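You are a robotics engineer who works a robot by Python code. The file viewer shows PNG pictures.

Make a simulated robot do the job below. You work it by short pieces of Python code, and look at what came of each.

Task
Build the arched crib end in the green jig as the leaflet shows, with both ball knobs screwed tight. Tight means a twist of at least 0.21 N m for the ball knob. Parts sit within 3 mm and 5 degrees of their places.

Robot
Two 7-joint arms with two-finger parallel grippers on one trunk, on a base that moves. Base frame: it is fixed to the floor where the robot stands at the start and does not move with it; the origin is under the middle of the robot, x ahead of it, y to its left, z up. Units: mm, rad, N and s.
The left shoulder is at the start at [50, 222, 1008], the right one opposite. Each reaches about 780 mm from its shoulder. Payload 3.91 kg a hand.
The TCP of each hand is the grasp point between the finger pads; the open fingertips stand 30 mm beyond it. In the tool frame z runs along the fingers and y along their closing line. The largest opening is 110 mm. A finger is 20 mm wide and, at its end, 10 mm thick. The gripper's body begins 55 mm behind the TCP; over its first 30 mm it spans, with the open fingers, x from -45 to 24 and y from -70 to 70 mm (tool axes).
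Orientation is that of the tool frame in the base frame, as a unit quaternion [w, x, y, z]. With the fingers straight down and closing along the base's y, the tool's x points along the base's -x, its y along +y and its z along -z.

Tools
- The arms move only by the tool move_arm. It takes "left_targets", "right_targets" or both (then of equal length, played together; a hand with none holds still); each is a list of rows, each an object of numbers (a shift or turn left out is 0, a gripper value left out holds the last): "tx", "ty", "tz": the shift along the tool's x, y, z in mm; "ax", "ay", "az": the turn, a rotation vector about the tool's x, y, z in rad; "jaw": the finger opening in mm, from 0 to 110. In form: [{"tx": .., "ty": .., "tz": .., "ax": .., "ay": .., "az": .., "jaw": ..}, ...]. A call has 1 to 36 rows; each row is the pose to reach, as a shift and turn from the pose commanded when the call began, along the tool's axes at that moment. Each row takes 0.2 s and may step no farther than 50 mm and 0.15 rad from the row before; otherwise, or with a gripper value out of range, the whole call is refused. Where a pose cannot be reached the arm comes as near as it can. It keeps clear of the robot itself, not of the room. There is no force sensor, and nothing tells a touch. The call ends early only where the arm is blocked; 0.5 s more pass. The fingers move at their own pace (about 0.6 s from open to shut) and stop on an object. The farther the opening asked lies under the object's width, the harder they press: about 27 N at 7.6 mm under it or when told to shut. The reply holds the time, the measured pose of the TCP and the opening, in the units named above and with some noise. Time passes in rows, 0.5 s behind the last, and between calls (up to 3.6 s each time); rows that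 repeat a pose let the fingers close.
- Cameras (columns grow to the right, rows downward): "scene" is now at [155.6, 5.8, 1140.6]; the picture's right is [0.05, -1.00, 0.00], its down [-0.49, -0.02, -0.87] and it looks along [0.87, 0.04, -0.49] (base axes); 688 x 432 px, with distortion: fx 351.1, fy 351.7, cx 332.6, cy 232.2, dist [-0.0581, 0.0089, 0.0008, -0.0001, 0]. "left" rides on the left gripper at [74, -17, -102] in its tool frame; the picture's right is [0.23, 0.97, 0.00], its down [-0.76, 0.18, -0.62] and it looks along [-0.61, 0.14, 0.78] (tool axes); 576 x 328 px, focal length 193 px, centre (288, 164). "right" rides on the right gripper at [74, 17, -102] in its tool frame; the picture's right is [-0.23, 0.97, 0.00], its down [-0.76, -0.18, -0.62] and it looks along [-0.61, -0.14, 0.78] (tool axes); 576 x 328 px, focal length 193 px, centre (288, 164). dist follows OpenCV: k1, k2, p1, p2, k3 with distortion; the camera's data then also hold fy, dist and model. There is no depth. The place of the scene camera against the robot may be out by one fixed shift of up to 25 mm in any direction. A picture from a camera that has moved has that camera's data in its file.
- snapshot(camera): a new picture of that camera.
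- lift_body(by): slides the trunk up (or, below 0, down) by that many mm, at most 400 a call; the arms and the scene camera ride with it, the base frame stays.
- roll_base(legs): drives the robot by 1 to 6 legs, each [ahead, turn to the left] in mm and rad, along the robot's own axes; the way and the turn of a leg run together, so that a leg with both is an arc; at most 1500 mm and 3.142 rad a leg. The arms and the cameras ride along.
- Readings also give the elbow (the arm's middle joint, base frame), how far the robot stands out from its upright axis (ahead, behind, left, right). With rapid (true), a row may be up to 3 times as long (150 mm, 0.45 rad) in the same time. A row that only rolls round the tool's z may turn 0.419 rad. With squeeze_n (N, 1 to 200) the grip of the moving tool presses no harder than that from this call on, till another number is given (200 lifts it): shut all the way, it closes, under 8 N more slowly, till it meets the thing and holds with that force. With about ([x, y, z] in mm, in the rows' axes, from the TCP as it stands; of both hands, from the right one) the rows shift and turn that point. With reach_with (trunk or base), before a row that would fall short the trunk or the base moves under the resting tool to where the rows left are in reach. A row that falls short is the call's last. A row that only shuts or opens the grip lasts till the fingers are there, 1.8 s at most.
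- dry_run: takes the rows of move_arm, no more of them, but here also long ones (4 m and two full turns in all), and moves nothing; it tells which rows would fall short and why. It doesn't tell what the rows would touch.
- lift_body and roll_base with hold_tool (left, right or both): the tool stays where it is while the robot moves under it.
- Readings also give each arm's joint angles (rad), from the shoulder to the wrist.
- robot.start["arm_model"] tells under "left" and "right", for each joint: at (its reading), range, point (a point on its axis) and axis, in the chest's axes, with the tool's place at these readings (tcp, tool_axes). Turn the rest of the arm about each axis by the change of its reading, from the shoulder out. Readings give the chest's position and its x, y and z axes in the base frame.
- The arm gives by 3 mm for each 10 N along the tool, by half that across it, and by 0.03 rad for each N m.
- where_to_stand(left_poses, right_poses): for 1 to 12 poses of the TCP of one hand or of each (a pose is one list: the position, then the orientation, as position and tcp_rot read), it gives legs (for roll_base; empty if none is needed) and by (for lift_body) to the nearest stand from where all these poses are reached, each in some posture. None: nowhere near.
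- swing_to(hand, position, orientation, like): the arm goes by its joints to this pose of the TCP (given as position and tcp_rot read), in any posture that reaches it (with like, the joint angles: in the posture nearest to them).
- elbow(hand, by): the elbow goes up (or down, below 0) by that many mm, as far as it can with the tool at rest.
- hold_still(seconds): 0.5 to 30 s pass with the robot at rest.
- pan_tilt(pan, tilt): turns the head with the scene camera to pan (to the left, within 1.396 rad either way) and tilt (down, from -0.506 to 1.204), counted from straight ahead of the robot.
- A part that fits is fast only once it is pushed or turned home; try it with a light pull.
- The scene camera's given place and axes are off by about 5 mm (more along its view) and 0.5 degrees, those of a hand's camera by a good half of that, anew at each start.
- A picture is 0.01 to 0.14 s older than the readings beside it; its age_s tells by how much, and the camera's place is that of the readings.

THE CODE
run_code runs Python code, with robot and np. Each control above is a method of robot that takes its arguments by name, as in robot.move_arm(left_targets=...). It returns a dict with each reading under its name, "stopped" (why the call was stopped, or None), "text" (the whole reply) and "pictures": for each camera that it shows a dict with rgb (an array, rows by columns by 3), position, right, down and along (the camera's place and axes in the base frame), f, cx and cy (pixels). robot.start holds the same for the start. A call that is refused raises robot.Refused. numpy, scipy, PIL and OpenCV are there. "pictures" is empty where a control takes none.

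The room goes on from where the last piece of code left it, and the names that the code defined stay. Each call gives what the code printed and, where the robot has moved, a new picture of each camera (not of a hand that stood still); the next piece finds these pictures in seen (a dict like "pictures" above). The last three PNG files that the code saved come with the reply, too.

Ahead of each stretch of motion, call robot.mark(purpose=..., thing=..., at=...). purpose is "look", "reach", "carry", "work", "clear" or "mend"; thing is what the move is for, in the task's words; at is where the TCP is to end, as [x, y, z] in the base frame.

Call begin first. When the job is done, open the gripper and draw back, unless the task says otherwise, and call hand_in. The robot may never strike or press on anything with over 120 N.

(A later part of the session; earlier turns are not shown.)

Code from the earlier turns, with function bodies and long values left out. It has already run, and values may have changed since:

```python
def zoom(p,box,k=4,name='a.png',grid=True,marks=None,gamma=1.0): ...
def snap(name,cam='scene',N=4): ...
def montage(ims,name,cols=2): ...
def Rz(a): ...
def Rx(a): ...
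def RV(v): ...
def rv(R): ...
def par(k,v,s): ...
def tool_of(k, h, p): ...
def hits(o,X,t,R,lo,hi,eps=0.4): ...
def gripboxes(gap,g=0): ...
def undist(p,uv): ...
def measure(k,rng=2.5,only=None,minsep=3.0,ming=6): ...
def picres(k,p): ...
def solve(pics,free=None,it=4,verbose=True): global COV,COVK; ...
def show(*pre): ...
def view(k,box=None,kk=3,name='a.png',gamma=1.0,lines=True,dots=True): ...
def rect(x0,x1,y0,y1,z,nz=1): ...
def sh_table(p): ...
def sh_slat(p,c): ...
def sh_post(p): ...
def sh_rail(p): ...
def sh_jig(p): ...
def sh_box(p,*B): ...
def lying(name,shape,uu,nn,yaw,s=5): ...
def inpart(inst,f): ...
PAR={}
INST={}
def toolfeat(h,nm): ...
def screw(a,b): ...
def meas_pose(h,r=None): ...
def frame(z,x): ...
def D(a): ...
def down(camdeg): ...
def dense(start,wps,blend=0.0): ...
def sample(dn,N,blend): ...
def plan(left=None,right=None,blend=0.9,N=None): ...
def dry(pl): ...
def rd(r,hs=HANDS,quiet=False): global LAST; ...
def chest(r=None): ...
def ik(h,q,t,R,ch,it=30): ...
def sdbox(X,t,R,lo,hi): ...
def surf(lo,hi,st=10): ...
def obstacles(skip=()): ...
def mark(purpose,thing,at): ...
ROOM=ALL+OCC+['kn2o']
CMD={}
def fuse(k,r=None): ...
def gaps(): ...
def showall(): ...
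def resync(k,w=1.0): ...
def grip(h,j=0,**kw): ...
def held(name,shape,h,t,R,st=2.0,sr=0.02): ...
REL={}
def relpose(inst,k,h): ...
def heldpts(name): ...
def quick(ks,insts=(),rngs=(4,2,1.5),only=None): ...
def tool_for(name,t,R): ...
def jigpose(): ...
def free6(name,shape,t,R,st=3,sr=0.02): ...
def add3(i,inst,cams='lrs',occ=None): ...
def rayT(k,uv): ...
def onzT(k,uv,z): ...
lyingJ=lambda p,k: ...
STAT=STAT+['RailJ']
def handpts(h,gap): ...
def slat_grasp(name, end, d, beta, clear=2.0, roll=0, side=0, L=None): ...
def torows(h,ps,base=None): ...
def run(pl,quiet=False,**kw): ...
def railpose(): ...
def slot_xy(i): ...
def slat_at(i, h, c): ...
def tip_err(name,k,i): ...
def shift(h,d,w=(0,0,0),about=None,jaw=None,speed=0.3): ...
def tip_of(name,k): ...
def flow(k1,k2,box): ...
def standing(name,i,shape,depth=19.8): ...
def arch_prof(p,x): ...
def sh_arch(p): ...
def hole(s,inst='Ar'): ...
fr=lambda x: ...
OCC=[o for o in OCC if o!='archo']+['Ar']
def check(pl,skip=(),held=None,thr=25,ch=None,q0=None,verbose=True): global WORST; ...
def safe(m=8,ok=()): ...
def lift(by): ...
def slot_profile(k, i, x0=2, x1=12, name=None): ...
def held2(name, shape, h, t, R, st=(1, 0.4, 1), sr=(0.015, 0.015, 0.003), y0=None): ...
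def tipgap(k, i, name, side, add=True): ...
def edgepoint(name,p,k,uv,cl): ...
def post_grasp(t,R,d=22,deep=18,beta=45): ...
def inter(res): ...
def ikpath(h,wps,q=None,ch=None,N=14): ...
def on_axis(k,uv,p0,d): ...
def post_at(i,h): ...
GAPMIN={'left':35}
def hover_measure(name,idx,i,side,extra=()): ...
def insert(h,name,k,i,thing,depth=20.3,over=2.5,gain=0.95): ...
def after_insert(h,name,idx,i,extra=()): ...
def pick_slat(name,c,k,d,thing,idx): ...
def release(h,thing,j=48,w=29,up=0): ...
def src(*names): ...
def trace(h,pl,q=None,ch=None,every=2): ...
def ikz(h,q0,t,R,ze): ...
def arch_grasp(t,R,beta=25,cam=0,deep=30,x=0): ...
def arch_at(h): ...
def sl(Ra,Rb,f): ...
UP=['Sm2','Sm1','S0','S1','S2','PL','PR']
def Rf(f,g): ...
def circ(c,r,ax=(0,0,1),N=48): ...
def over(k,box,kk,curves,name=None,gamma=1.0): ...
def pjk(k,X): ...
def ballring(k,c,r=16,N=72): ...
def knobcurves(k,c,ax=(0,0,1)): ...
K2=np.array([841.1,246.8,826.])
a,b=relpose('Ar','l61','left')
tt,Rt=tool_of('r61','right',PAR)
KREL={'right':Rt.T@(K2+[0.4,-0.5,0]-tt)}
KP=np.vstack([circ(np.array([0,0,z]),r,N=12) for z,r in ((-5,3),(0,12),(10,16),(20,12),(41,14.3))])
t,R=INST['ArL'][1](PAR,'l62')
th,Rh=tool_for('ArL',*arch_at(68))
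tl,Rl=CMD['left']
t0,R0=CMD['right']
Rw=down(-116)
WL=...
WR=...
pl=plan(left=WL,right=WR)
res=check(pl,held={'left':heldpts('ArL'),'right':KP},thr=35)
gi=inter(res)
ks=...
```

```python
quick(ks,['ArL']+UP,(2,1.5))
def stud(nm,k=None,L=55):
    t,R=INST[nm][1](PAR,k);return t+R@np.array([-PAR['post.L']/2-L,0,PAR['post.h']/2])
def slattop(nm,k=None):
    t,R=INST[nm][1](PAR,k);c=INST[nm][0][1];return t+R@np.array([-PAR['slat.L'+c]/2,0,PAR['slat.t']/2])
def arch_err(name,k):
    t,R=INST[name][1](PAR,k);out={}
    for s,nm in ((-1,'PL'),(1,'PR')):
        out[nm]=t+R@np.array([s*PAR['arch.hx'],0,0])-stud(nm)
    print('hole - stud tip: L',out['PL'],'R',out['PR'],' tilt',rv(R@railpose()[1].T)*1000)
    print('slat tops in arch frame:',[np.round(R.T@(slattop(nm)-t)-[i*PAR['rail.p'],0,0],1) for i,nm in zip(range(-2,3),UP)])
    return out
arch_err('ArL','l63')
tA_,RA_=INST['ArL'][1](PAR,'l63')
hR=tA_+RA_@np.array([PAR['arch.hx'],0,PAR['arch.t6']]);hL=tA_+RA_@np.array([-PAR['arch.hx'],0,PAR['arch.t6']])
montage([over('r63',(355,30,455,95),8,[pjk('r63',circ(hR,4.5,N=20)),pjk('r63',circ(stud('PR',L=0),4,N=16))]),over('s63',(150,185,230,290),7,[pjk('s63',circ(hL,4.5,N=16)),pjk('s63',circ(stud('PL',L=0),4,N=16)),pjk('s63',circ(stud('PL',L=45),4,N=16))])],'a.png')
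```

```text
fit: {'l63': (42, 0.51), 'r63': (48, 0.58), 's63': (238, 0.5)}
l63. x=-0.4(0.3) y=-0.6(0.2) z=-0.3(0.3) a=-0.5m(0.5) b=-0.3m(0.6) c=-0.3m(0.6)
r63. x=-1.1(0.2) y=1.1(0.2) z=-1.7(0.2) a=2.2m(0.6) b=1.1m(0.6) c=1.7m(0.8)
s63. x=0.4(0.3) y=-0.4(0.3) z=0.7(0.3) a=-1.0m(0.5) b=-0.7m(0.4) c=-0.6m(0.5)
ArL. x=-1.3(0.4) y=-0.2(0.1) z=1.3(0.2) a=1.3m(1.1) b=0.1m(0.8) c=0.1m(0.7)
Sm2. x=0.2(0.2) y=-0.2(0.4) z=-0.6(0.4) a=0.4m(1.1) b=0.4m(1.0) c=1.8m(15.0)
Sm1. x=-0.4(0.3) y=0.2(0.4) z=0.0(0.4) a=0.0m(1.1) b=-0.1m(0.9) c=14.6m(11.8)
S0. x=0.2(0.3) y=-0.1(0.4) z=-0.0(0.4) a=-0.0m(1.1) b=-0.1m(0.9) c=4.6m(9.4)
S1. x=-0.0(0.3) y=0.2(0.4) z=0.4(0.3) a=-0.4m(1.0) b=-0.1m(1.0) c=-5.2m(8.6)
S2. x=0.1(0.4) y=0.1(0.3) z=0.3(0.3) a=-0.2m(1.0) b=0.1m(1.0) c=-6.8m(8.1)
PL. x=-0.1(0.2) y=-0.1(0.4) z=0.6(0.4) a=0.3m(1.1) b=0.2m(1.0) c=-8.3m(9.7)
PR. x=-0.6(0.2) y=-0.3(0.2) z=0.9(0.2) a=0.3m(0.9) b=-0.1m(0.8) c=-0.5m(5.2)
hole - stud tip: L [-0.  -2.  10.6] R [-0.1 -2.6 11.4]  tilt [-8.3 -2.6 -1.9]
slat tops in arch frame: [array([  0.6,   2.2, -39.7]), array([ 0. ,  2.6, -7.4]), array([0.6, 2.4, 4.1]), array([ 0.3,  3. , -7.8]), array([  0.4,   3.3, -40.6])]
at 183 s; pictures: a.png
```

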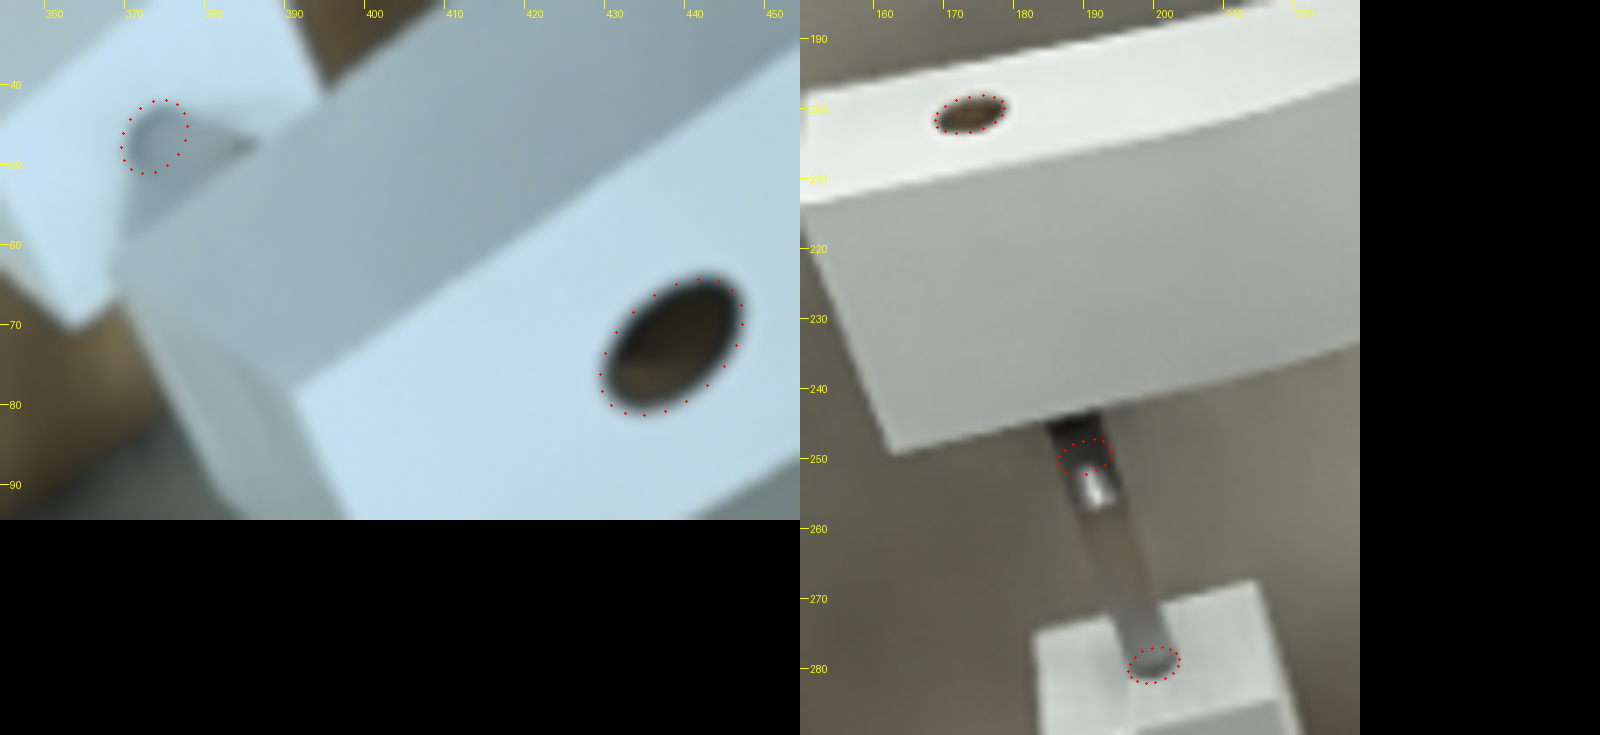

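```python
def arch_fix(k,dz,gain=0.95,speed=0.15):
    t,R=INST['ArL'][1](PAR,k);o={}
    for s,nm in ((-1,'PL'),(1,'PR')): o[nm]=t+R@np.array([s*PAR['arch.hx'],0,0])-stud(nm)
    m=(o['PL']+o['PR'])/2;d=o['PR']-o['PL'];a=rv(R@railpose()[1].T)
    w=np.array([-0.8*a[0],gain*d[2]/456.5,-gain*d[1]/456.5])
    return shift('left',[-gain*m[0],-gain*m[1],dz],w,t,speed=speed)
W=[arch_fix('l63',-7)]
mark('work','arch (onto the studs and slats)',W[0][0]-[0,0,59])
r=run(plan(left=W))
def look(i,inst=('ArL',),free=('ArL',),cams='lrs'):
    for c,h in (('l','left'),('r','right'),('s','scene')):
        if c in cams: snap(c+str(i),h)
    ks=add3(i,STAT+list(inst),cams=cams);quick(ks,list(free),(4,2,1.5));return ks
for a,s in zip('xyzabc',(0.4,0.15,0.3,0.0012,0.001,0.0008)): par('ArL.'+a,PAR['ArL.'+a],s)
ks=look(64);arch_err('ArL','l64')
```

```text
t 183.9 chest [ 601.2 -138.2 1235.9]
left [ 815.   323.6 1203.5] err [-0.3 -0.7  0. ] mrad [-3.2 -5.2 -2. ] gap 28.4 elbow [ 457.   194.  1297.2] q [1.77, -0.19, -1.41, 0.95, -1.24, 1.21, -0.41]
fit: {'l64': (44, 0.57), 'r64': (51, 0.56), 's64': (241, 0.51)}
l64. x=-0.2(0.3) y=-0.6(0.2) z=-1.3(0.2) a=-0.5m(0.4) b=-0.2m(0.5) c=0.7m(0.6)
r64. x=-1.0(0.1) y=1.1(0.2) z=-1.8(0.2) a=2.6m(0.5) b=1.1m(0.5) c=1.4m(0.7)
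s64. x=0.5(0.2) y=-0.5(0.2) z=0.7(0.2) a=-1.0m(0.4) b=-0.5m(0.3) c=-0.6m(0.3)
ArL. x=-1.3(0.2) y=-238.1m(44.9) z=1.4(0.2) a=1.6m(0.8) b=0.1m(0.6) c=0.2m(0.5)
hole - stud tip: L [0.2 1.5 4.5] R [0.2 0.7 6.1]  tilt [ 0.4 -4.  -2.3]
slat tops in arch frame: [array([  0.3,  -1.5, -33.8]), array([-0.2, -0.8, -1.6]), array([ 0.3, -0.9,  9.7]), array([ 0.1, -0.3, -2.2]), array([  0.1,  -0.3, -35.1])]
at 184 s; pictures: scene, left
```

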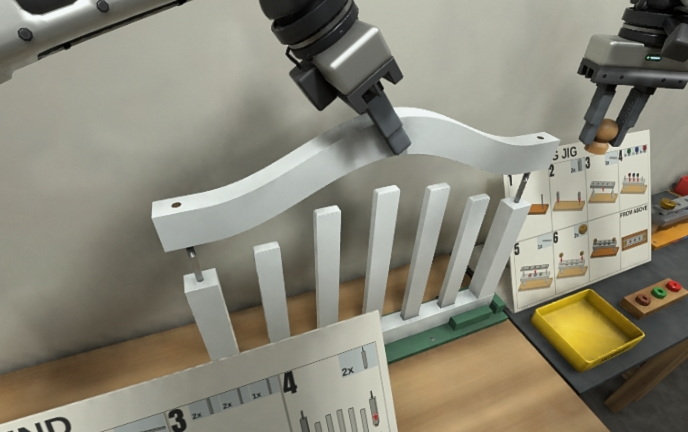

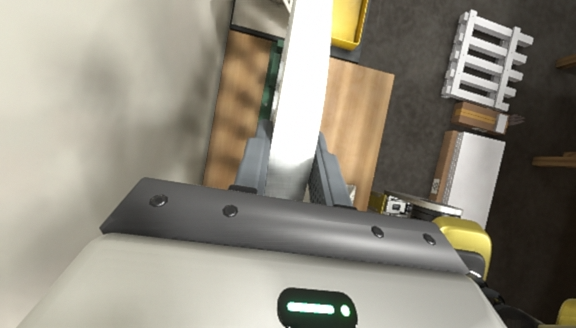

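```python
r=run(plan(left=[arch_fix('l64',-3,gain=0.75)]),quiet=True)
ks=look(65);o=arch_err('ArL','l65')
```

```text
left [ 815.8  323.  1201.4] err [ 0.4 -0.5  0.9] mrad [-2.9 -7.7 -3.3] gap 28.4
fit: {'l65': (41, 0.44), 'r65': (51, 0.58), 's65': (240, 0.53)}
l65. x=0.5(0.3) y=-1.0(0.2) z=-0.1(0.2) a=-1.3m(0.4) b=-0.2m(0.5) c=-1.3m(0.6)
r65. x=-0.9(0.1) y=1.1(0.2) z=-1.9(0.2) a=2.8m(0.5) b=1.5m(0.5) c=1.7m(0.7)
s65. x=0.5(0.2) y=-0.4(0.2) z=0.7(0.2) a=-1.1m(0.4) b=-0.6m(0.3) c=-0.6m(0.3)
ArL. x=-1.3(0.2) y=-258.8m(44.9) z=1.2(0.2) a=1.7m(0.8) b=0.0m(0.6) c=0.1m(0.5)
hole - stud tip: L [0.2 0.1 1.8] R [ 0.2 -0.5  3.2]  tilt [ 0.5 -3.6 -2.1]
slat tops in arch frame: [array([  0.3,  -0.2, -31. ]), array([-0.2,  0.5,  1.2]), array([ 0.3,  0.4, 12.6]), array([0.1, 0.9, 0.7]), array([  0.1,   0.9, -32.2])]
at 185 s; pictures: scene
```

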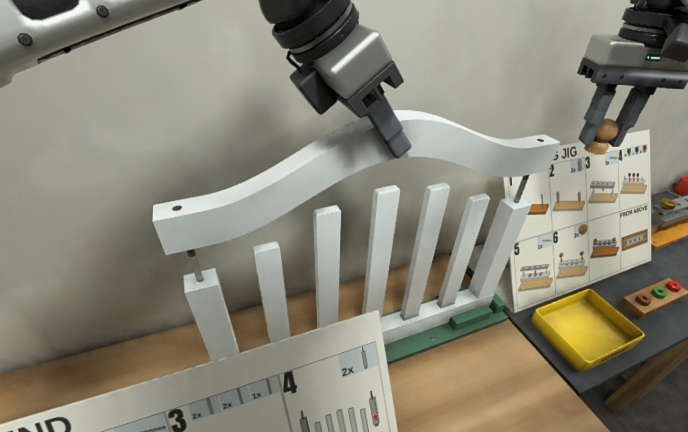

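```python
r=run(plan(left=[arch_fix('l65',-10,gain=0.5,speed=0.07)]),quiet=True)
ks=look(66);o=arch_err('ArL','l66');view('s66',(130,60,600,340),kk=3,name='a.png')
```

```text
left [ 816.4  323.9 1189.9] err [ 1.   0.3 -0.6] mrad [ 1.4  0.4 -3.5] gap 28.4
fit: {'l66': (43, 0.52), 'r66': (49, 0.5), 's66': (245, 0.44)}
l66. x=-0.3(0.2) y=-0.5(0.1) z=-0.3(0.2) a=-2.3m(0.5) b=-0.4m(0.5) c=-1.4m(0.6)
r66. x=-1.1(0.1) y=1.2(0.2) z=-1.9(0.2) a=2.8m(0.5) b=1.4m(0.5) c=2.0m(0.8)
s66. x=0.4(0.2) y=-0.4(0.2) z=0.6(0.2) a=-0.9m(0.4) b=-0.6m(0.3) c=-0.9m(0.3)
ArL. x=-1.6(0.2) y=-279.8m(45.6) z=1.2(0.2) a=1.3m(0.8) b=-0.4m(0.6) c=0.2m(0.5)
hole - stud tip: L [-0.2  0.1 -7.2] R [-0.3 -0.3 -9.8]  tilt [ 4.   5.2 -1.4]
slat tops in arch frame: [array([  1. ,  -0.3, -21.4]), array([ 0.2,  0.4, 11.5]), array([ 0.6,  0.4, 23.5]), array([ 0.5,  0.8, 12.3]), array([  0.8,   0.7, -19.9])]
at 186 s; pictures: scene, left, a.png
```

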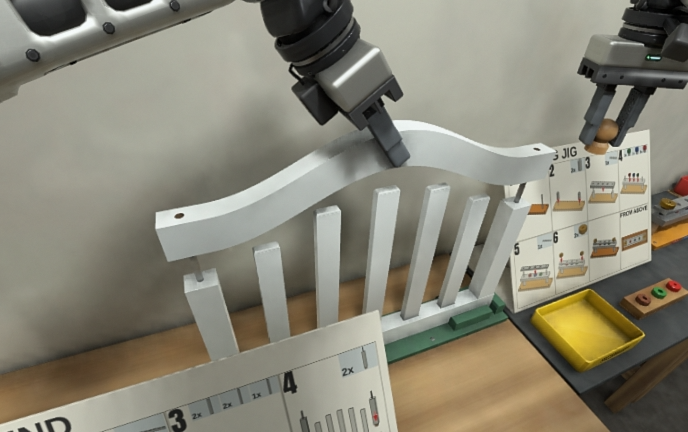

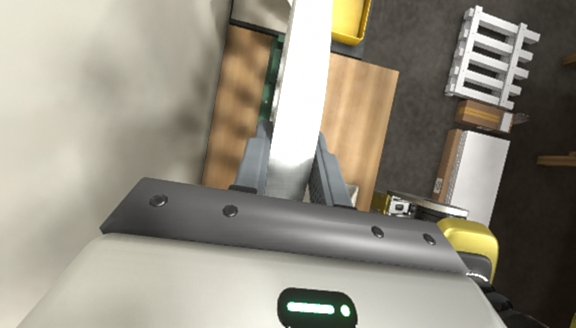

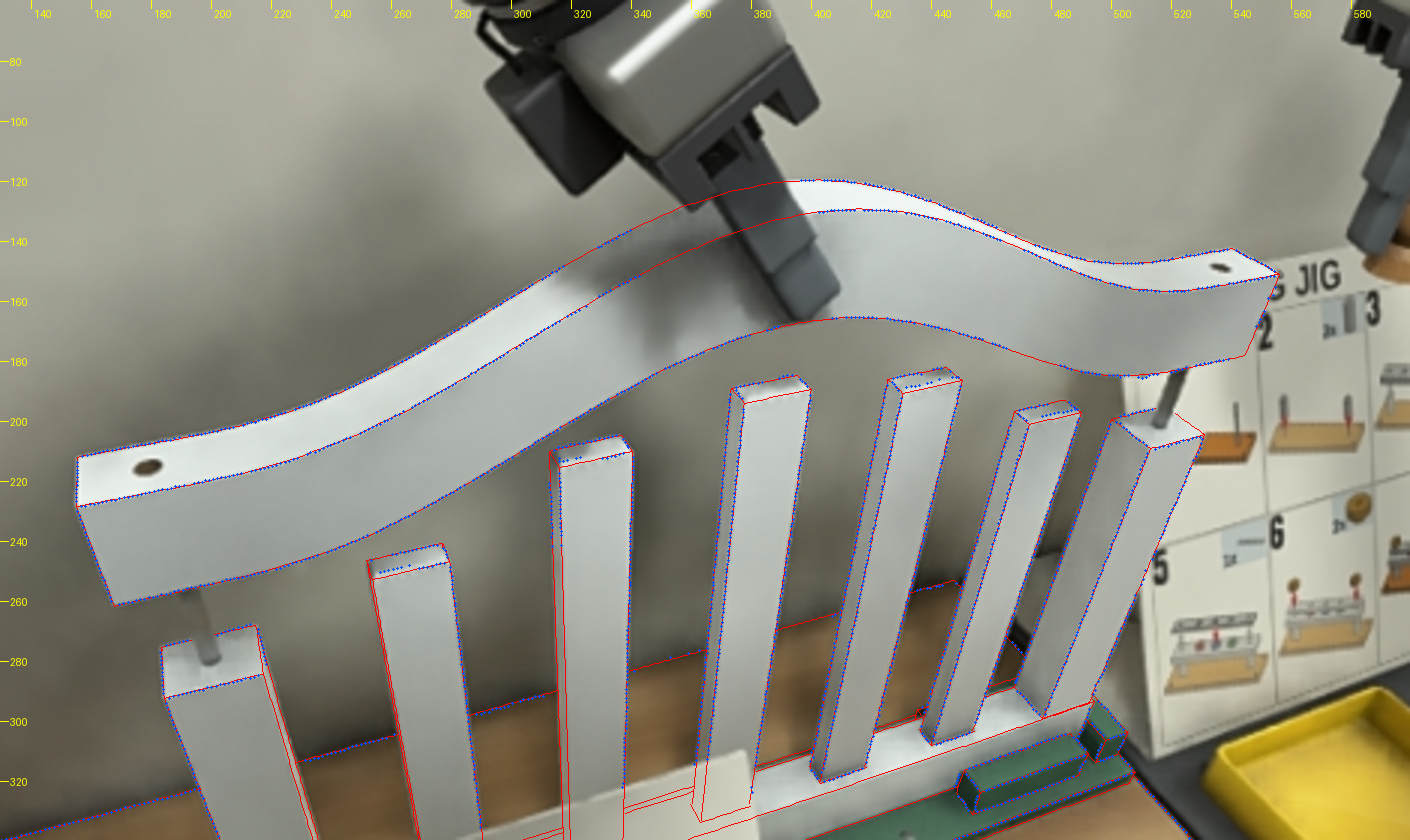

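```python
W=arch_fix('l66',-27,gain=0.6,speed=0.16)
r=run(plan(left=[W]),quiet=True)
ks=look(67);quick(ks,['ArL']+UP,(1.5,));o=arch_err('ArL','l67');view('s67',(130,60,600,340),kk=3,name='a.png')
```

```text
left [ 815.6  321.3 1174.9] err [ 0.3 -2.7 11.4] mrad [ 11.  -21.   -1.6] gap 27.3
fit: {'l67': (41, 1.17), 'r67': (51, 0.54), 's67': (239, 0.67)}
l67. x=1.1(0.3) y=1.7(0.2) z=3.4(0.2) a=-1.1m(0.4) b=4.5m(0.6) c=0.1m(0.6)
r67. x=-0.9(0.1) y=0.3(0.2) z=-0.4(0.2) a=2.8m(0.5) b=1.0m(0.5) c=-0.3m(0.7)
s67. x=-0.3(0.2) y=0.0(0.2) z=-1.6(0.2) a=-0.2m(0.4) b=-3.5m(0.3) c=-1.1m(0.4)
ArL. x=-1.9(0.3) y=-371.5m(45.1) z=3.2(0.2) a=3.0m(0.8) b=8.9m(0.6) c=-1.3m(0.6)
fit: {'l67': (42, 1.17), 'r67': (51, 0.67), 's67': (237, 0.58)}
l67. x=1.1(0.3) y=1.4(0.2) z=3.3(0.3) a=-0.7m(0.5) b=4.5m(0.6) c=0.2m(0.6)
r67. x=-0.9(0.2) y=0.1(0.2) z=-0.5(0.3) a=3.1m(0.6) b=1.2m(0.6) c=-0.2m(0.7)
s67. x=-0.1(0.3) y=-0.3(0.3) z=-1.6(0.3) a=-0.1m(0.5) b=-3.3m(0.4) c=-0.7m(0.5)
ArL. x=-1.8(0.3) y=-381.7m(45.3) z=3.2(0.2) a=2.8m(0.8) b=8.9m(0.6) c=-1.3m(0.6)
Sm2. x=0.4(0.2) y=-0.3(0.4) z=-0.3(0.4) a=0.2m(1.1) b=-0.3m(1.0) c=13.5m(17.6)
Sm1. x=-0.1(0.3) y=0.1(0.4) z=0.1(0.4) a=-0.3m(1.1) b=-0.3m(1.0) c=11.5m(12.1)
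S0. x=0.4(0.3) y=-0.2(0.4) z=-0.2(0.4) a=-0.4m(1.1) b=-0.4m(0.9) c=4.1m(9.8)
S1. x=0.0(0.3) y=-0.0(0.4) z=-0.2(0.3) a=-0.6m(1.0) b=-0.5m(1.0) c=-3.3m(8.8)
S2. x=-0.0(0.2) y=-0.2(0.2) z=-0.1(0.3) a=-0.3m(1.0) b=-0.4m(1.1) c=-5.8m(8.2)
PL. x=-0.5(0.2) y=-0.6(0.4) z=-0.9(0.4) a=1.0m(1.2) b=-1.1m(1.1) c=18.1m(9.2)
PR. x=-0.5(0.2) y=-0.4(0.2) z=0.3(0.2) a=1.4m(0.9) b=-0.3m(0.9) c=-4.0m(5.8)
hole - stud tip: L [  0.4   1.8 -17.7] R [ -0.3  -0.3 -16.2]  tilt [10.5 -5.7 -4.4]
slat tops in arch frame: [array([ 0.9, -1. , -9.9]), array([ 0.5,  0.2, 21.9]), array([ 1.1,  0.3, 32.9]), array([ 0.6,  0.8, 20.4]), array([  0.4,   0.5, -12.4])]
at 188 s; pictures: scene, left, a.png
```

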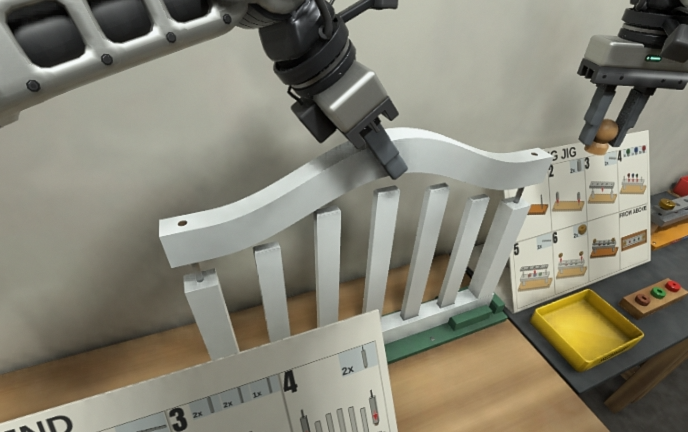

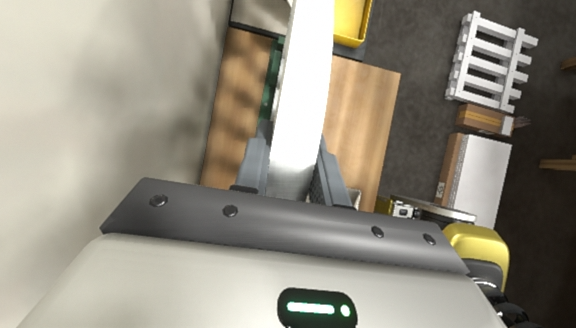

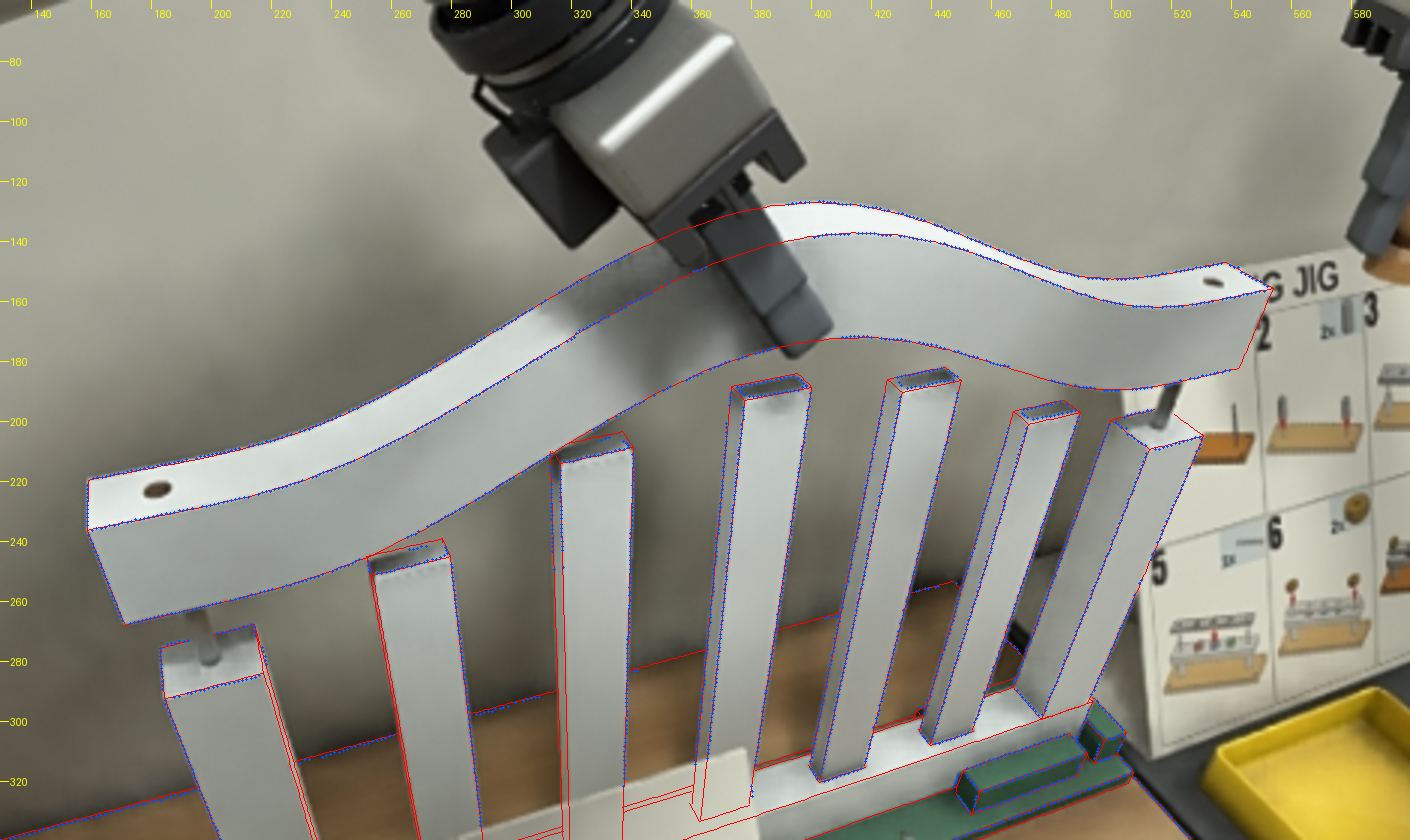

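```python
t_,R_=INST['ArL'][1](PAR,'l67');free6('Af',('arch',),t_,R_,st=4,sr=0.03)
for nme in UP:
    for a in 'xy': par(nme+'.'+a,0,0.5)
    par(nme+'.z',0.4 if nme[0]=='P' else 0,0.3)
    for a in 'ab': par(nme+'.'+a,0,0.006 if nme[0]=='P' else 0.0012)
ks=add3(67,STAT+['Af']);quick(ks,['Af']+UP,(4,2,1.5));o=arch_err('Af','l67')
print(relpose('Af','l67','left')[0],REL['ArL'](PAR)[0])
montage([view('r67',(300,0,500,130),kk=4,name=None),view('s67',(150,200,250,300),kk=5,name=None)],'a.png')
montage([zoom('s66',(160,240,240,305),k=9,name=None,gamma=0.7),zoom('s67',(160,240,240,305),k=9,name=None,gamma=0.7)],'b.png')
zoom('l53',(280,50,370,140),k=10,name='c.png')
```

```text
fit: {'l67': (42, 0.44), 'r67': (52, 0.49), 's67': (233, 0.48)}
l67. x=1.1(0.4) y=0.6(0.2) z=0.4(0.2) a=-0.5m(0.5) b=-0.8m(0.7) c=2.6m(0.6)
r67. x=-0.7(0.2) y=0.3(0.2) z=-0.3(0.3) a=2.4m(0.6) b=0.9m(0.6) c=-0.1m(0.7)
s67. x=0.3(0.3) y=-0.7(0.3) z=-0.1(0.3) a=-0.1m(0.5) b=-1.1m(0.4) c=-0.9m(0.5)
Af. x=-0.0(0.2) y=-0.6(0.2) z=1.3(0.2) a=0.6m(1.2) b=5.4m(0.6) c=3.5m(0.7)
Sm2. x=0.3(0.2) y=0.2(0.4) z=0.1(0.3) a=-0.4m(1.1) b=-0.1m(1.0) c=9.0m(17.6)
Sm1. x=0.0(0.3) y=0.7(0.4) z=0.3(0.3) a=-1.2m(1.1) b=0.2m(1.0) c=10.6m(12.5)
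S0. x=0.2(0.3) y=-0.3(0.4) z=-0.1(0.2) a=0.2m(1.0) b=-0.0m(0.9) c=6.5m(9.5)
S1. x=0.2(0.3) y=0.2(0.3) z=0.2(0.2) a=-0.5m(1.0) b=0.2m(1.0) c=-4.4m(8.7)
S2. x=0.2(0.2) y=0.1(0.2) z=0.2(0.2) a=-0.3m(1.0) b=0.4m(1.0) c=-7.4m(8.3)
PL. x=-0.2(0.4) y=-0.0(0.5) z=0.4(0.3) a=5.6m(2.7) b=-4.0m(2.0) c=8.3m(9.8)
PR. x=-0.3(0.2) y=-0.1(0.2) z=0.6(0.2) a=3.3m(1.4) b=0.0m(1.3) c=-5.0m(5.8)
hole - stud tip: L [  0.9   1.  -16.5] R [ -0.6   0.1 -16.4]  tilt [11.2 -0.3 -0.9]
slat tops in arch frame: [array([  0.9,   0.7, -11.6]), array([ 0.7,  1.8, 20.4]), array([ 0.8,  0.7, 31.6]), array([ 0.9,  1.3, 19.8]), array([  0.9,   0.8, -12.7])]
[-39.1  -0.5  79.8] [-41.2  -0.3  83.5]
at 188 s; pictures: a.png, b.png, c.png
```

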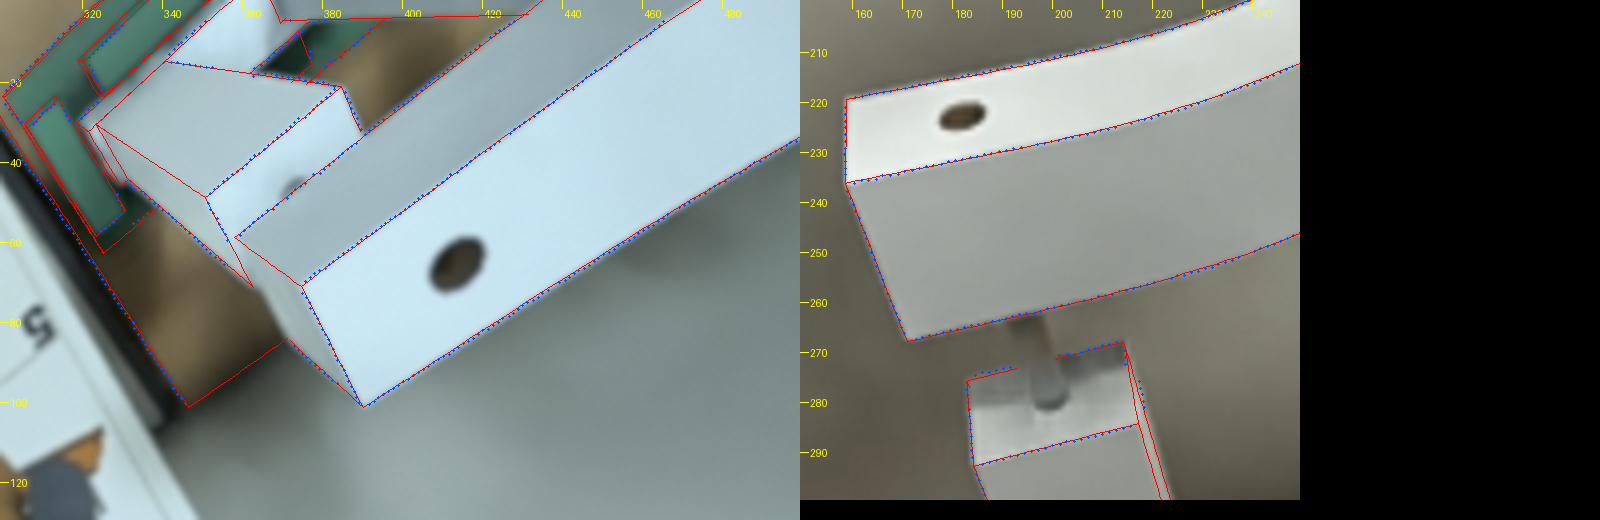

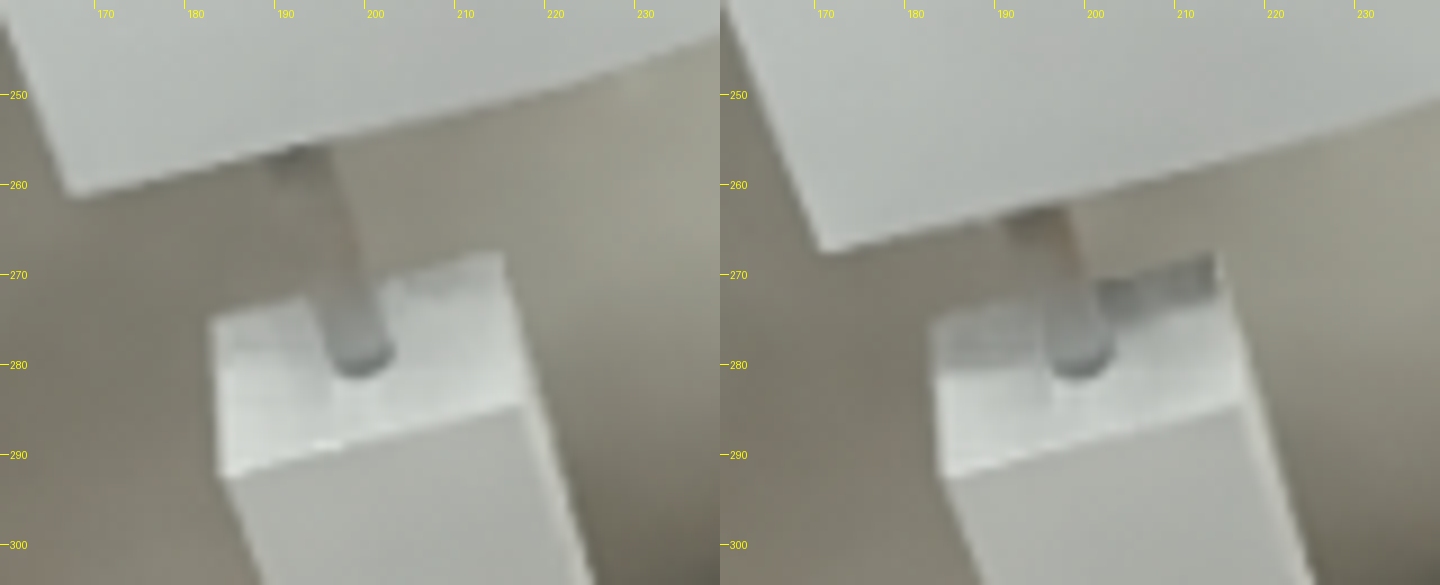

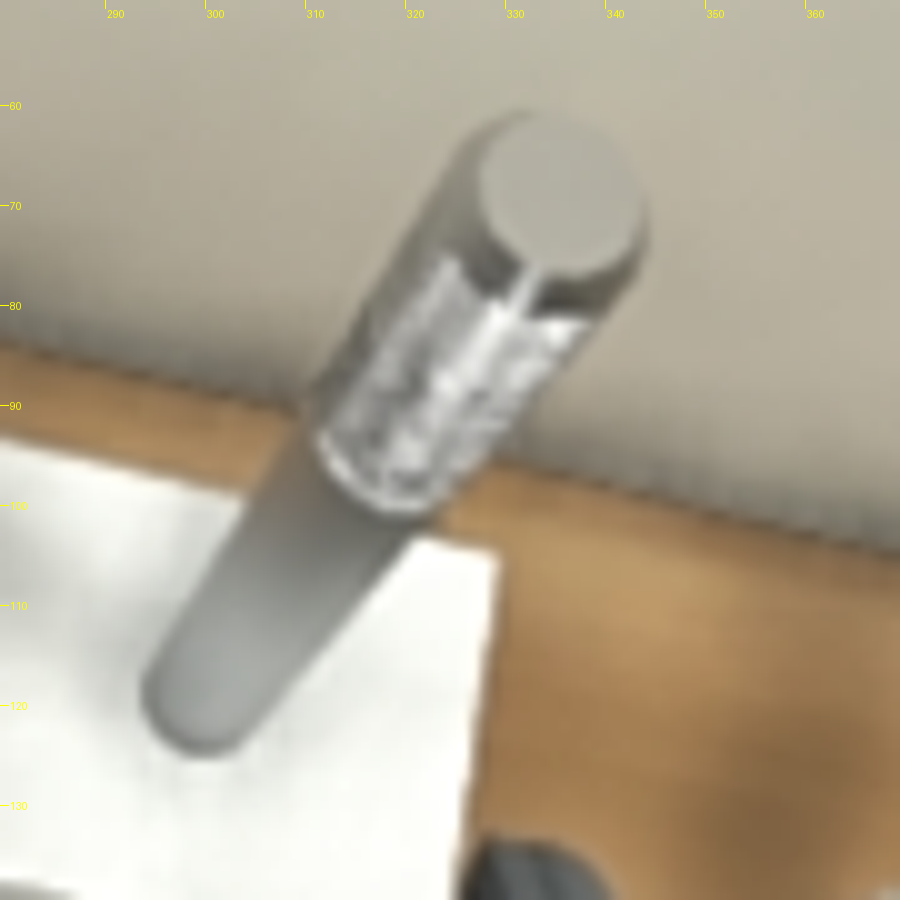

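```python
a,b=relpose('Af','l67','left')
held2('ArM',('arch',),'left',a,b,st=(1.0,0.3,0.7),sr=(0.006,0.006,0.002),y0=-0.35)
def arch_fix(k,dz,gain=0.95,speed=0.15,name='ArM',off=(0,0,0,0),pitch=0):
    t,R=INST[name][1](PAR,k);o={}
    for s,nm in ((-1,'PL'),(1,'PR')): o[nm]=t+R@np.array([s*PAR['arch.hx'],0,0])-stud(nm)
    o['PL']=o['PL']-[off[0],off[1],pitch/2];o['PR']=o['PR']-[off[2],off[3],-pitch/2]
    m=(o['PL']+o['PR'])/2;d=o['PR']-o['PL'];a=rv(R@railpose()[1].T)
    w=np.array([-min(gain,0.8)*a[0],gain*d[2]/456.5,-gain*d[1]/456.5])
    return shift('left',[-gain*m[0],-gain*m[1],dz],w,t,speed=speed)
for nme in ('PL','PR'):
    for a_ in 'ab': par(nme+'.'+a_,0,0.0012)
par('PL.x',-0.1,0.4);par('PL.y',-0.1,0.4);par('PR.x',-0.45,0.3);par('PR.y',-0.2,0.3)
cS=(stud('PL')+stud('PR'))/2;dS=stud('PR')-stud('PL');Rs=Rz(np.arctan2(dS[1],dS[0]));print(cS,dS)
tt,Rt=tool_for('ArM',cS+[0,0,-16.5+4.5],Rs)
Rt=RV(np.array([0.001,0.002,0.003]))@Rt
print(tt,CMD['left'][0],rv(Rt@CMD['left'][1].T)*1000)
mark('mend','arch (ease off and centre on the studs)',tt)
r=run(plan(left=[(tt,Rt,0,0.2)]),quiet=True)
ks=look(68,('ArM',),('ArM',));quick(ks,['ArM']+UP,(1.5,));o=arch_err('ArM','l68')
```

```text
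[ 831.   322.9 1103.5] [456.4   4.    0.1]
[ 815.1  322.5 1179. ] [ 815.3  324.  1163.5] [  0.6 -19.9   0.2]
left [ 816.2  321.  1178.7] err [ 1.1 -1.4 -0.3] mrad [-4.4  4.2 -3.6] gap 27.8
fit: {'l68': (46, 0.54), 'r68': (47, 0.87), 's68': (240, 0.6)}
l68. x=1.1(0.3) y=0.1(0.2) z=-0.8(0.2) a=-1.4m(0.5) b=0.4m(0.6) c=0.9m(0.6)
r68. x=0.7(0.1) y=0.3(0.2) z=-1.0(0.2) a=0.3m(0.6) b=1.2m(0.5) c=0.3m(0.8)
s68. x=0.8(0.2) y=-0.6(0.2) z=0.3(0.2) a=-0.6m(0.4) b=-0.5m(0.3) c=-0.0m(0.4)
ArM. x=0.3(0.3) y=-0.1(0.1) z=-0.1(0.2) a=3.7m(1.1) b=0.3m(0.8) c=-0.4m(0.6)
fit: {'l68': (46, 0.55), 'r68': (47, 0.62), 's68': (239, 0.54)}
l68. x=1.1(0.3) y=0.1(0.2) z=-0.7(0.2) a=-1.4m(0.5) b=0.4m(0.6) c=0.7m(0.6)
r68. x=0.6(0.2) y=0.2(0.2) z=-0.8(0.3) a=0.5m(0.6) b=1.5m(0.6) c=0.3m(0.8)
s68. x=0.4(0.3) y=-0.4(0.3) z=0.4(0.3) a=-0.9m(0.5) b=-0.8m(0.4) c=-0.5m(0.5)
ArM. x=0.2(0.3) y=-0.1(0.1) z=-0.0(0.2) a=3.7m(1.1) b=0.1m(0.8) c=-0.7m(0.6)
Sm2. x=0.2(0.2) y=0.1(0.4) z=0.1(0.3) a=-0.2m(1.1) b=-0.0m(1.0) c=9.6m(18.6)
Sm1. x=-0.2(0.3) y=0.6(0.4) z=0.2(0.3) a=-0.9m(1.1) b=0.0m(1.0) c=9.8m(12.8)
S0. x=0.2(0.3) y=-0.0(0.4) z=0.0(0.2) a=-0.4m(1.0) b=-0.1m(0.9) c=5.2m(9.6)
S1. x=0.1(0.3) y=0.4(0.3) z=0.2(0.2) a=-1.0m(1.0) b=-0.2m(1.0) c=-4.6m(8.7)
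S2. x=0.3(0.3) y=0.3(0.3) z=0.3(0.3) a=-0.8m(1.0) b=0.2m(1.1) c=-8.1m(8.2)
PL. x=-0.2(0.2) y=-0.3(0.3) z=0.3(0.3) a=0.6m(1.1) b=0.1m(1.0) c=-5.9m(10.6)
PR. x=-0.6(0.2) y=-0.8(0.2) z=0.5(0.2) a=3.0m(0.9) b=0.2m(0.9) c=-9.7m(5.7)
hole - stud tip: L [ -0.4  -1.  -11.8] R [ -0.5  -0.7 -14.3]  tilt [-1.2  5.1 -1.6]
slat tops in arch frame: [array([  1. ,   1.7, -15.8]), array([ 0.5,  2.5, 16.5]), array([ 0.8,  1.9, 28.5]), array([ 0.8,  2.6, 17. ]), array([  1.2,   2.6, -15.1])]
at 189 s; pictures: scene, left
```

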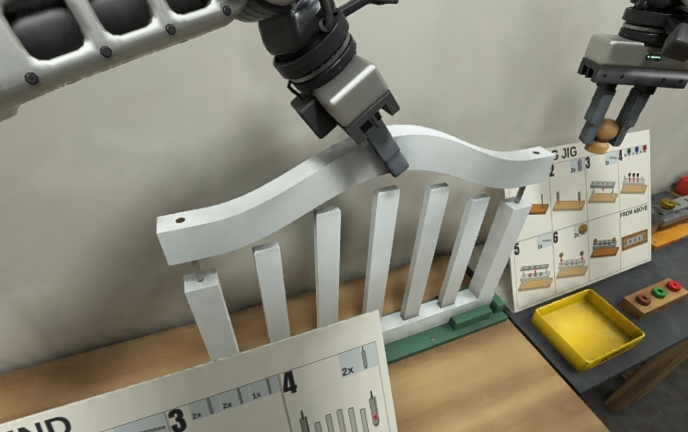

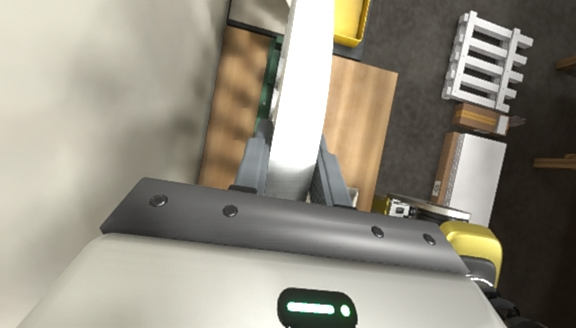

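```python
def loose_posts(s=0.01):
    for nme in ('PL','PR'):
        for a_ in 'ab': par(nme+'.'+a_,0,s)
        par(nme+'.z',0.45,0.15)
    par('PL.x',-0.1,0.4);par('PL.y',-0.1,0.4);par('PR.x',-0.45,0.4);par('PR.y',-0.2,0.4)
for i,nm in ((65,'ArL'),(66,'ArL'),(68,'ArM')):
    loose_posts();t_,R_=INST[nm][1](PAR,f'l{i}')
    if nm=='ArL': t_=t_+[0.3,0.1,-1.9];R_=RV(np.array([0,-0.0085,0]))@R_
    free6('Af',('arch',),t_,R_,st=4,sr=0.03)
    ks=add3(i,STAT+['Af'])
    for rng in (4,2,1.5,1.5):
        for k in ks: measure(k,rng)
        solve(ks,free=lambda x:x.startswith(tuple(k+'.' for k in ks)+('Af.','PL.','PR.')),it=2,verbose=False)
    print('==',i);show('PL.','PR.');o=arch_err('Af',f'l{i}');print(stud('PL'),stud('PR'))
montage([view('r68',(300,0,500,130),kk=5,name=None)],'a.png',cols=1)
```

```text
== 65
PL. x=-0.3(0.3) y=0.0(0.4) z=495.8m(148.7) a=-3.1m(2.2) b=0.6m(1.8) c=-7.2m(10.3)
PR. x=-0.5(0.2) y=-0.3(0.2) z=629.5m(120.0) a=-0.7m(1.3) b=0.4m(1.2) c=-2.2m(5.2)
hole - stud tip: L [ 0.4 -0.4  2.2] R [ 0.2 -0.5  3.3]  tilt [-0.2 -2.7 -2.4]
slat tops in arch frame: [array([  0. ,  -0.1, -30.6]), array([-0.2,  0.7,  1.2]), array([ 0.2,  0.2, 12.6]), array([0. , 0.9, 0.5]), array([  0.2,   0.9, -32.2])]
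[ 602.8  321.9 1103.5] [1059.3  325.  1103.7]
== 66
PL. x=-0.1(0.3) y=-0.0(0.4) z=492.8m(148.7) a=-0.4m(2.3) b=1.2m(1.8) c=-4.7m(10.1)
PR. x=-0.4(0.2) y=-0.3(0.2) z=556.1m(122.2) a=-0.1m(1.3) b=-0.0m(1.2) c=-5.2m(5.6)
hole - stud tip: L [-0.3  0.7 -7.6] R [-0.3 -0.2 -9.8]  tilt [ 3.4  4.8 -2.6]
slat tops in arch frame: [array([  0.7,  -0.5, -20.2]), array([ 0.2,  0.5, 12.1]), array([ 0.5,  0. , 24. ]), array([ 0.5,  0.7, 12.5]), array([  0.9,   0.6, -19.6])]
[ 603.   321.2 1103.5] [1059.2  324.9 1103.6]
== 68
PL. x=-0.2(0.3) y=-0.0(0.4) z=478.2m(148.9) a=3.4m(2.3) b=0.5m(1.8) c=-7.4m(9.8)
PR. x=-0.6(0.2) y=-0.3(0.2) z=542.3m(124.6) a=6.5m(1.3) b=-0.2m(1.2) c=-7.0m(5.8)
hole - stud tip: L [ -0.5  -0.6 -12. ] R [ -0.4  -0.3 -14.3]  tilt [-1.   4.9 -1.8]
slat tops in arch frame: [array([  1. ,   1.8, -15.7]), array([ 0.5,  2.6, 16.6]), array([ 0.9,  2. , 28.5]), array([ 0.8,  2.7, 17.1]), array([  1.2,   2.7, -15.1])]
[ 602.8  320.1 1103.5] [1059.   323.2 1103.6]
at 189 s; pictures: a.png
```

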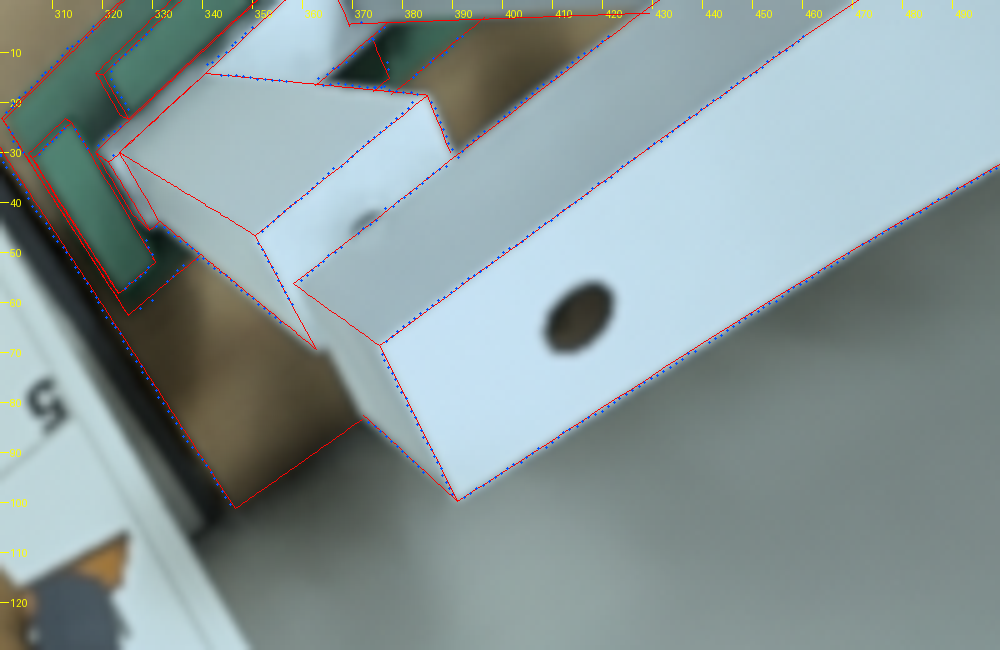

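```python
SL=np.array([602.9,321.15,1103.5]);SR=np.array([1059.25,324.9,1103.6])
def fit_arch(i,name='ArM',cams='lrs'):
    for c,h in (('l','left'),('r','right'),('s','scene')):
        if c in cams: snap(c+str(i),h)
    loose_posts();ks=add3(i,STAT+[name],cams=cams)
    for rng in (4,2,1.5,1.5):
        for k in ks: measure(k,rng)
        solve(ks,free=lambda x:x.startswith(tuple(k+'.' for k in ks)+(name+'.','PL.','PR.')),it=2,verbose=False)
    show(name+'.','PL.','PR.');o=arch_err(name,f'l{i}')
    t,R=INST[name][1](PAR,f'l{i}');print('hole - free stud: L',t+R@[-PAR['arch.hx'],0,0]-SL,'R',t+R@[PAR['arch.hx'],0,0]-SR)
    return ks
def arch_fix(k,dz,gain=0.95,speed=0.15,name='ArM',off=(0,0,0,0),pitch=0,gp=None):
    t,R=INST[name][1](PAR,k)
    oL=t+R@[-PAR['arch.hx'],0,0]-SL-[off[0],off[1],pitch/2];oR=t+R@[PAR['arch.hx'],0,0]-SR-[off[2],off[3],-pitch/2]
    m=(oL+oR)/2;d=oR-oL;a=rv(R@railpose()[1].T);gp=gain if gp is None else gp
    w=np.array([-min(gain,0.8)*a[0],gp*d[2]/456.5,-gain*d[1]/456.5])
    print('corr',-gain*m[:2],w*1000)
    return shift('left',[-gain*m[0],-gain*m[1],dz],w,t,speed=speed)
for a_,s in zip('xyzabc',(0.4,0.15,0.3,0.0015,0.001,0.0008)): par('ArM.'+a_,PAR['ArM.'+a_],s)
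ks=add3(68,STAT+['ArM']);quick(ks,['ArM','PL','PR'],(2,1.5));arch_err('ArM','l68')
r=run(plan(left=[arch_fix('l68',-1.0,gain=0.8)]),quiet=True)
ks=fit_arch(69)
```

```text
fit: {'l68': (45, 0.48), 'r68': (48, 0.56), 's68': (240, 0.53)}
l68. x=1.1(0.2) y=-0.0(0.2) z=-0.8(0.2) a=-1.3m(0.5) b=0.3m(0.5) c=0.7m(0.6)
r68. x=0.6(0.1) y=-0.0(0.2) z=-0.8(0.2) a=1.0m(0.5) b=1.5m(0.5) c=0.3m(0.8)
s68. x=0.4(0.2) y=-0.5(0.2) z=0.3(0.2) a=-0.7m(0.4) b=-0.9m(0.3) c=-0.5m(0.4)
ArM. x=0.2(0.2) y=-68.0m(45.3) z=-0.0(0.1) a=3.7m(0.9) b=-0.0m(0.6) c=-0.8m(0.5)
PL. x=-0.2(0.3) y=-0.1(0.4) z=477.3m(148.9) a=3.5m(2.3) b=0.5m(1.8) c=-7.2m(9.8)
PR. x=-0.6(0.2) y=-0.3(0.2) z=543.2m(124.7) a=6.6m(1.3) b=-0.2m(1.2) c=-7.1m(5.8)
hole - stud tip: L [ -0.5  -0.6 -12. ] R [ -0.4  -0.3 -14.3]  tilt [-1.   4.9 -1.8]
slat tops in arch frame: [array([  1. ,   1.8, -15.7]), array([ 0.6,  2.6, 16.6]), array([ 0.9,  2. , 28.5]), array([ 0.8,  2.7, 17.1]), array([  1.3,   2.7, -15.1])]
corr [0.5 1.5] [ 0.8 -4.1  0.9]
left [ 816.3  322.3 1177.3] err [ 1.  -1.6 -0.7] mrad [ 1.7 -2.3 -6.1] gap 27.8
ArM. x=0.1(0.2) y=-67.0m(44.7) z=0.1(0.1) a=3.7m(0.9) b=-0.2m(0.6) c=-0.4m(0.5)
PL. x=-0.2(0.3) y=-0.0(0.4) z=483.1m(148.9) a=2.5m(2.3) b=0.0m(1.8) c=-1.5m(9.8)
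PR. x=-0.5(0.2) y=-0.3(0.2) z=530.7m(128.3) a=0.8m(1.3) b=-1.2m(1.2) c=-4.1m(5.7)
hole - stud tip: L [  0.9   0.7 -15.1] R [  0.9  -0.4 -12.7]  tilt [ 4.6 -5.5 -2. ]
slat tops in arch frame: [array([ -0.3,   0.2, -13.4]), array([-0.4,  1.2, 18.1]), array([-0. ,  0.7, 29.3]), array([-0.2,  1.4, 17. ]), array([ -0.1,   1.2, -15.9])]
hole - free stud: L [  0.6  -0.1 -15.1] R [  0.5  -0.7 -12.7]
at 189 s; pictures: scene
```

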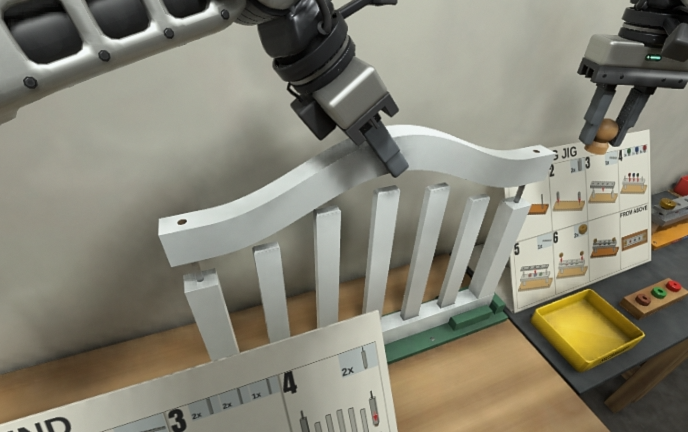

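```python
W1=arch_fix('l69',-0.5,gain=0.8,gp=0.2,speed=0.05)
W2=(W1[0]+[0,0,-5],W1[1],0,0.035)
mark('work','arch (onto the studs and slats)',W2[0]-[0,0,36])
pl=plan(left=[W1,W2],blend=0.1);print(len(pl['left']))
r=run(pl,quiet=True)
ks=fit_arch(70)
```

```text
corr [-0.4  0.3] [-3.7  1.1  1. ]
6
left [ 816.1  323.2 1172.9] err [ 1.2 -1.3  0.4] mrad [ 0.2  6.8 -2.1] gap 27.8
ArM. x=-0.3(0.2) y=-67.3m(45.2) z=-0.0(0.1) a=3.2m(0.9) b=3.4m(0.6) c=-1.0m(0.5)
PL. x=-0.2(0.3) y=-0.0(0.4) z=482.6m(148.6) a=2.9m(2.2) b=-4.5m(1.7) c=0.5m(9.6)
PR. x=-0.6(0.2) y=-0.4(0.2) z=586.3m(127.0) a=0.7m(1.3) b=-2.0m(1.3) c=-3.3m(5.8)
hole - stud tip: L [  0.5   0.  -16.9] R [ -0.3   1.  -21.7]  tilt [-0.5 10.4  2.7]
slat tops in arch frame: [array([  1.4,   0.7, -10.5]), array([ 0.7,  1.2, 22.3]), array([ 1. ,  0.2, 34.6]), array([ 1. ,  0.6, 23.6]), array([ 1.6,  0.2, -8.1])]
hole - free stud: L [ -0.9  -0.9 -16.8] R [ -1.    0.7 -21.7]
at 191 s; pictures: scene, left
```

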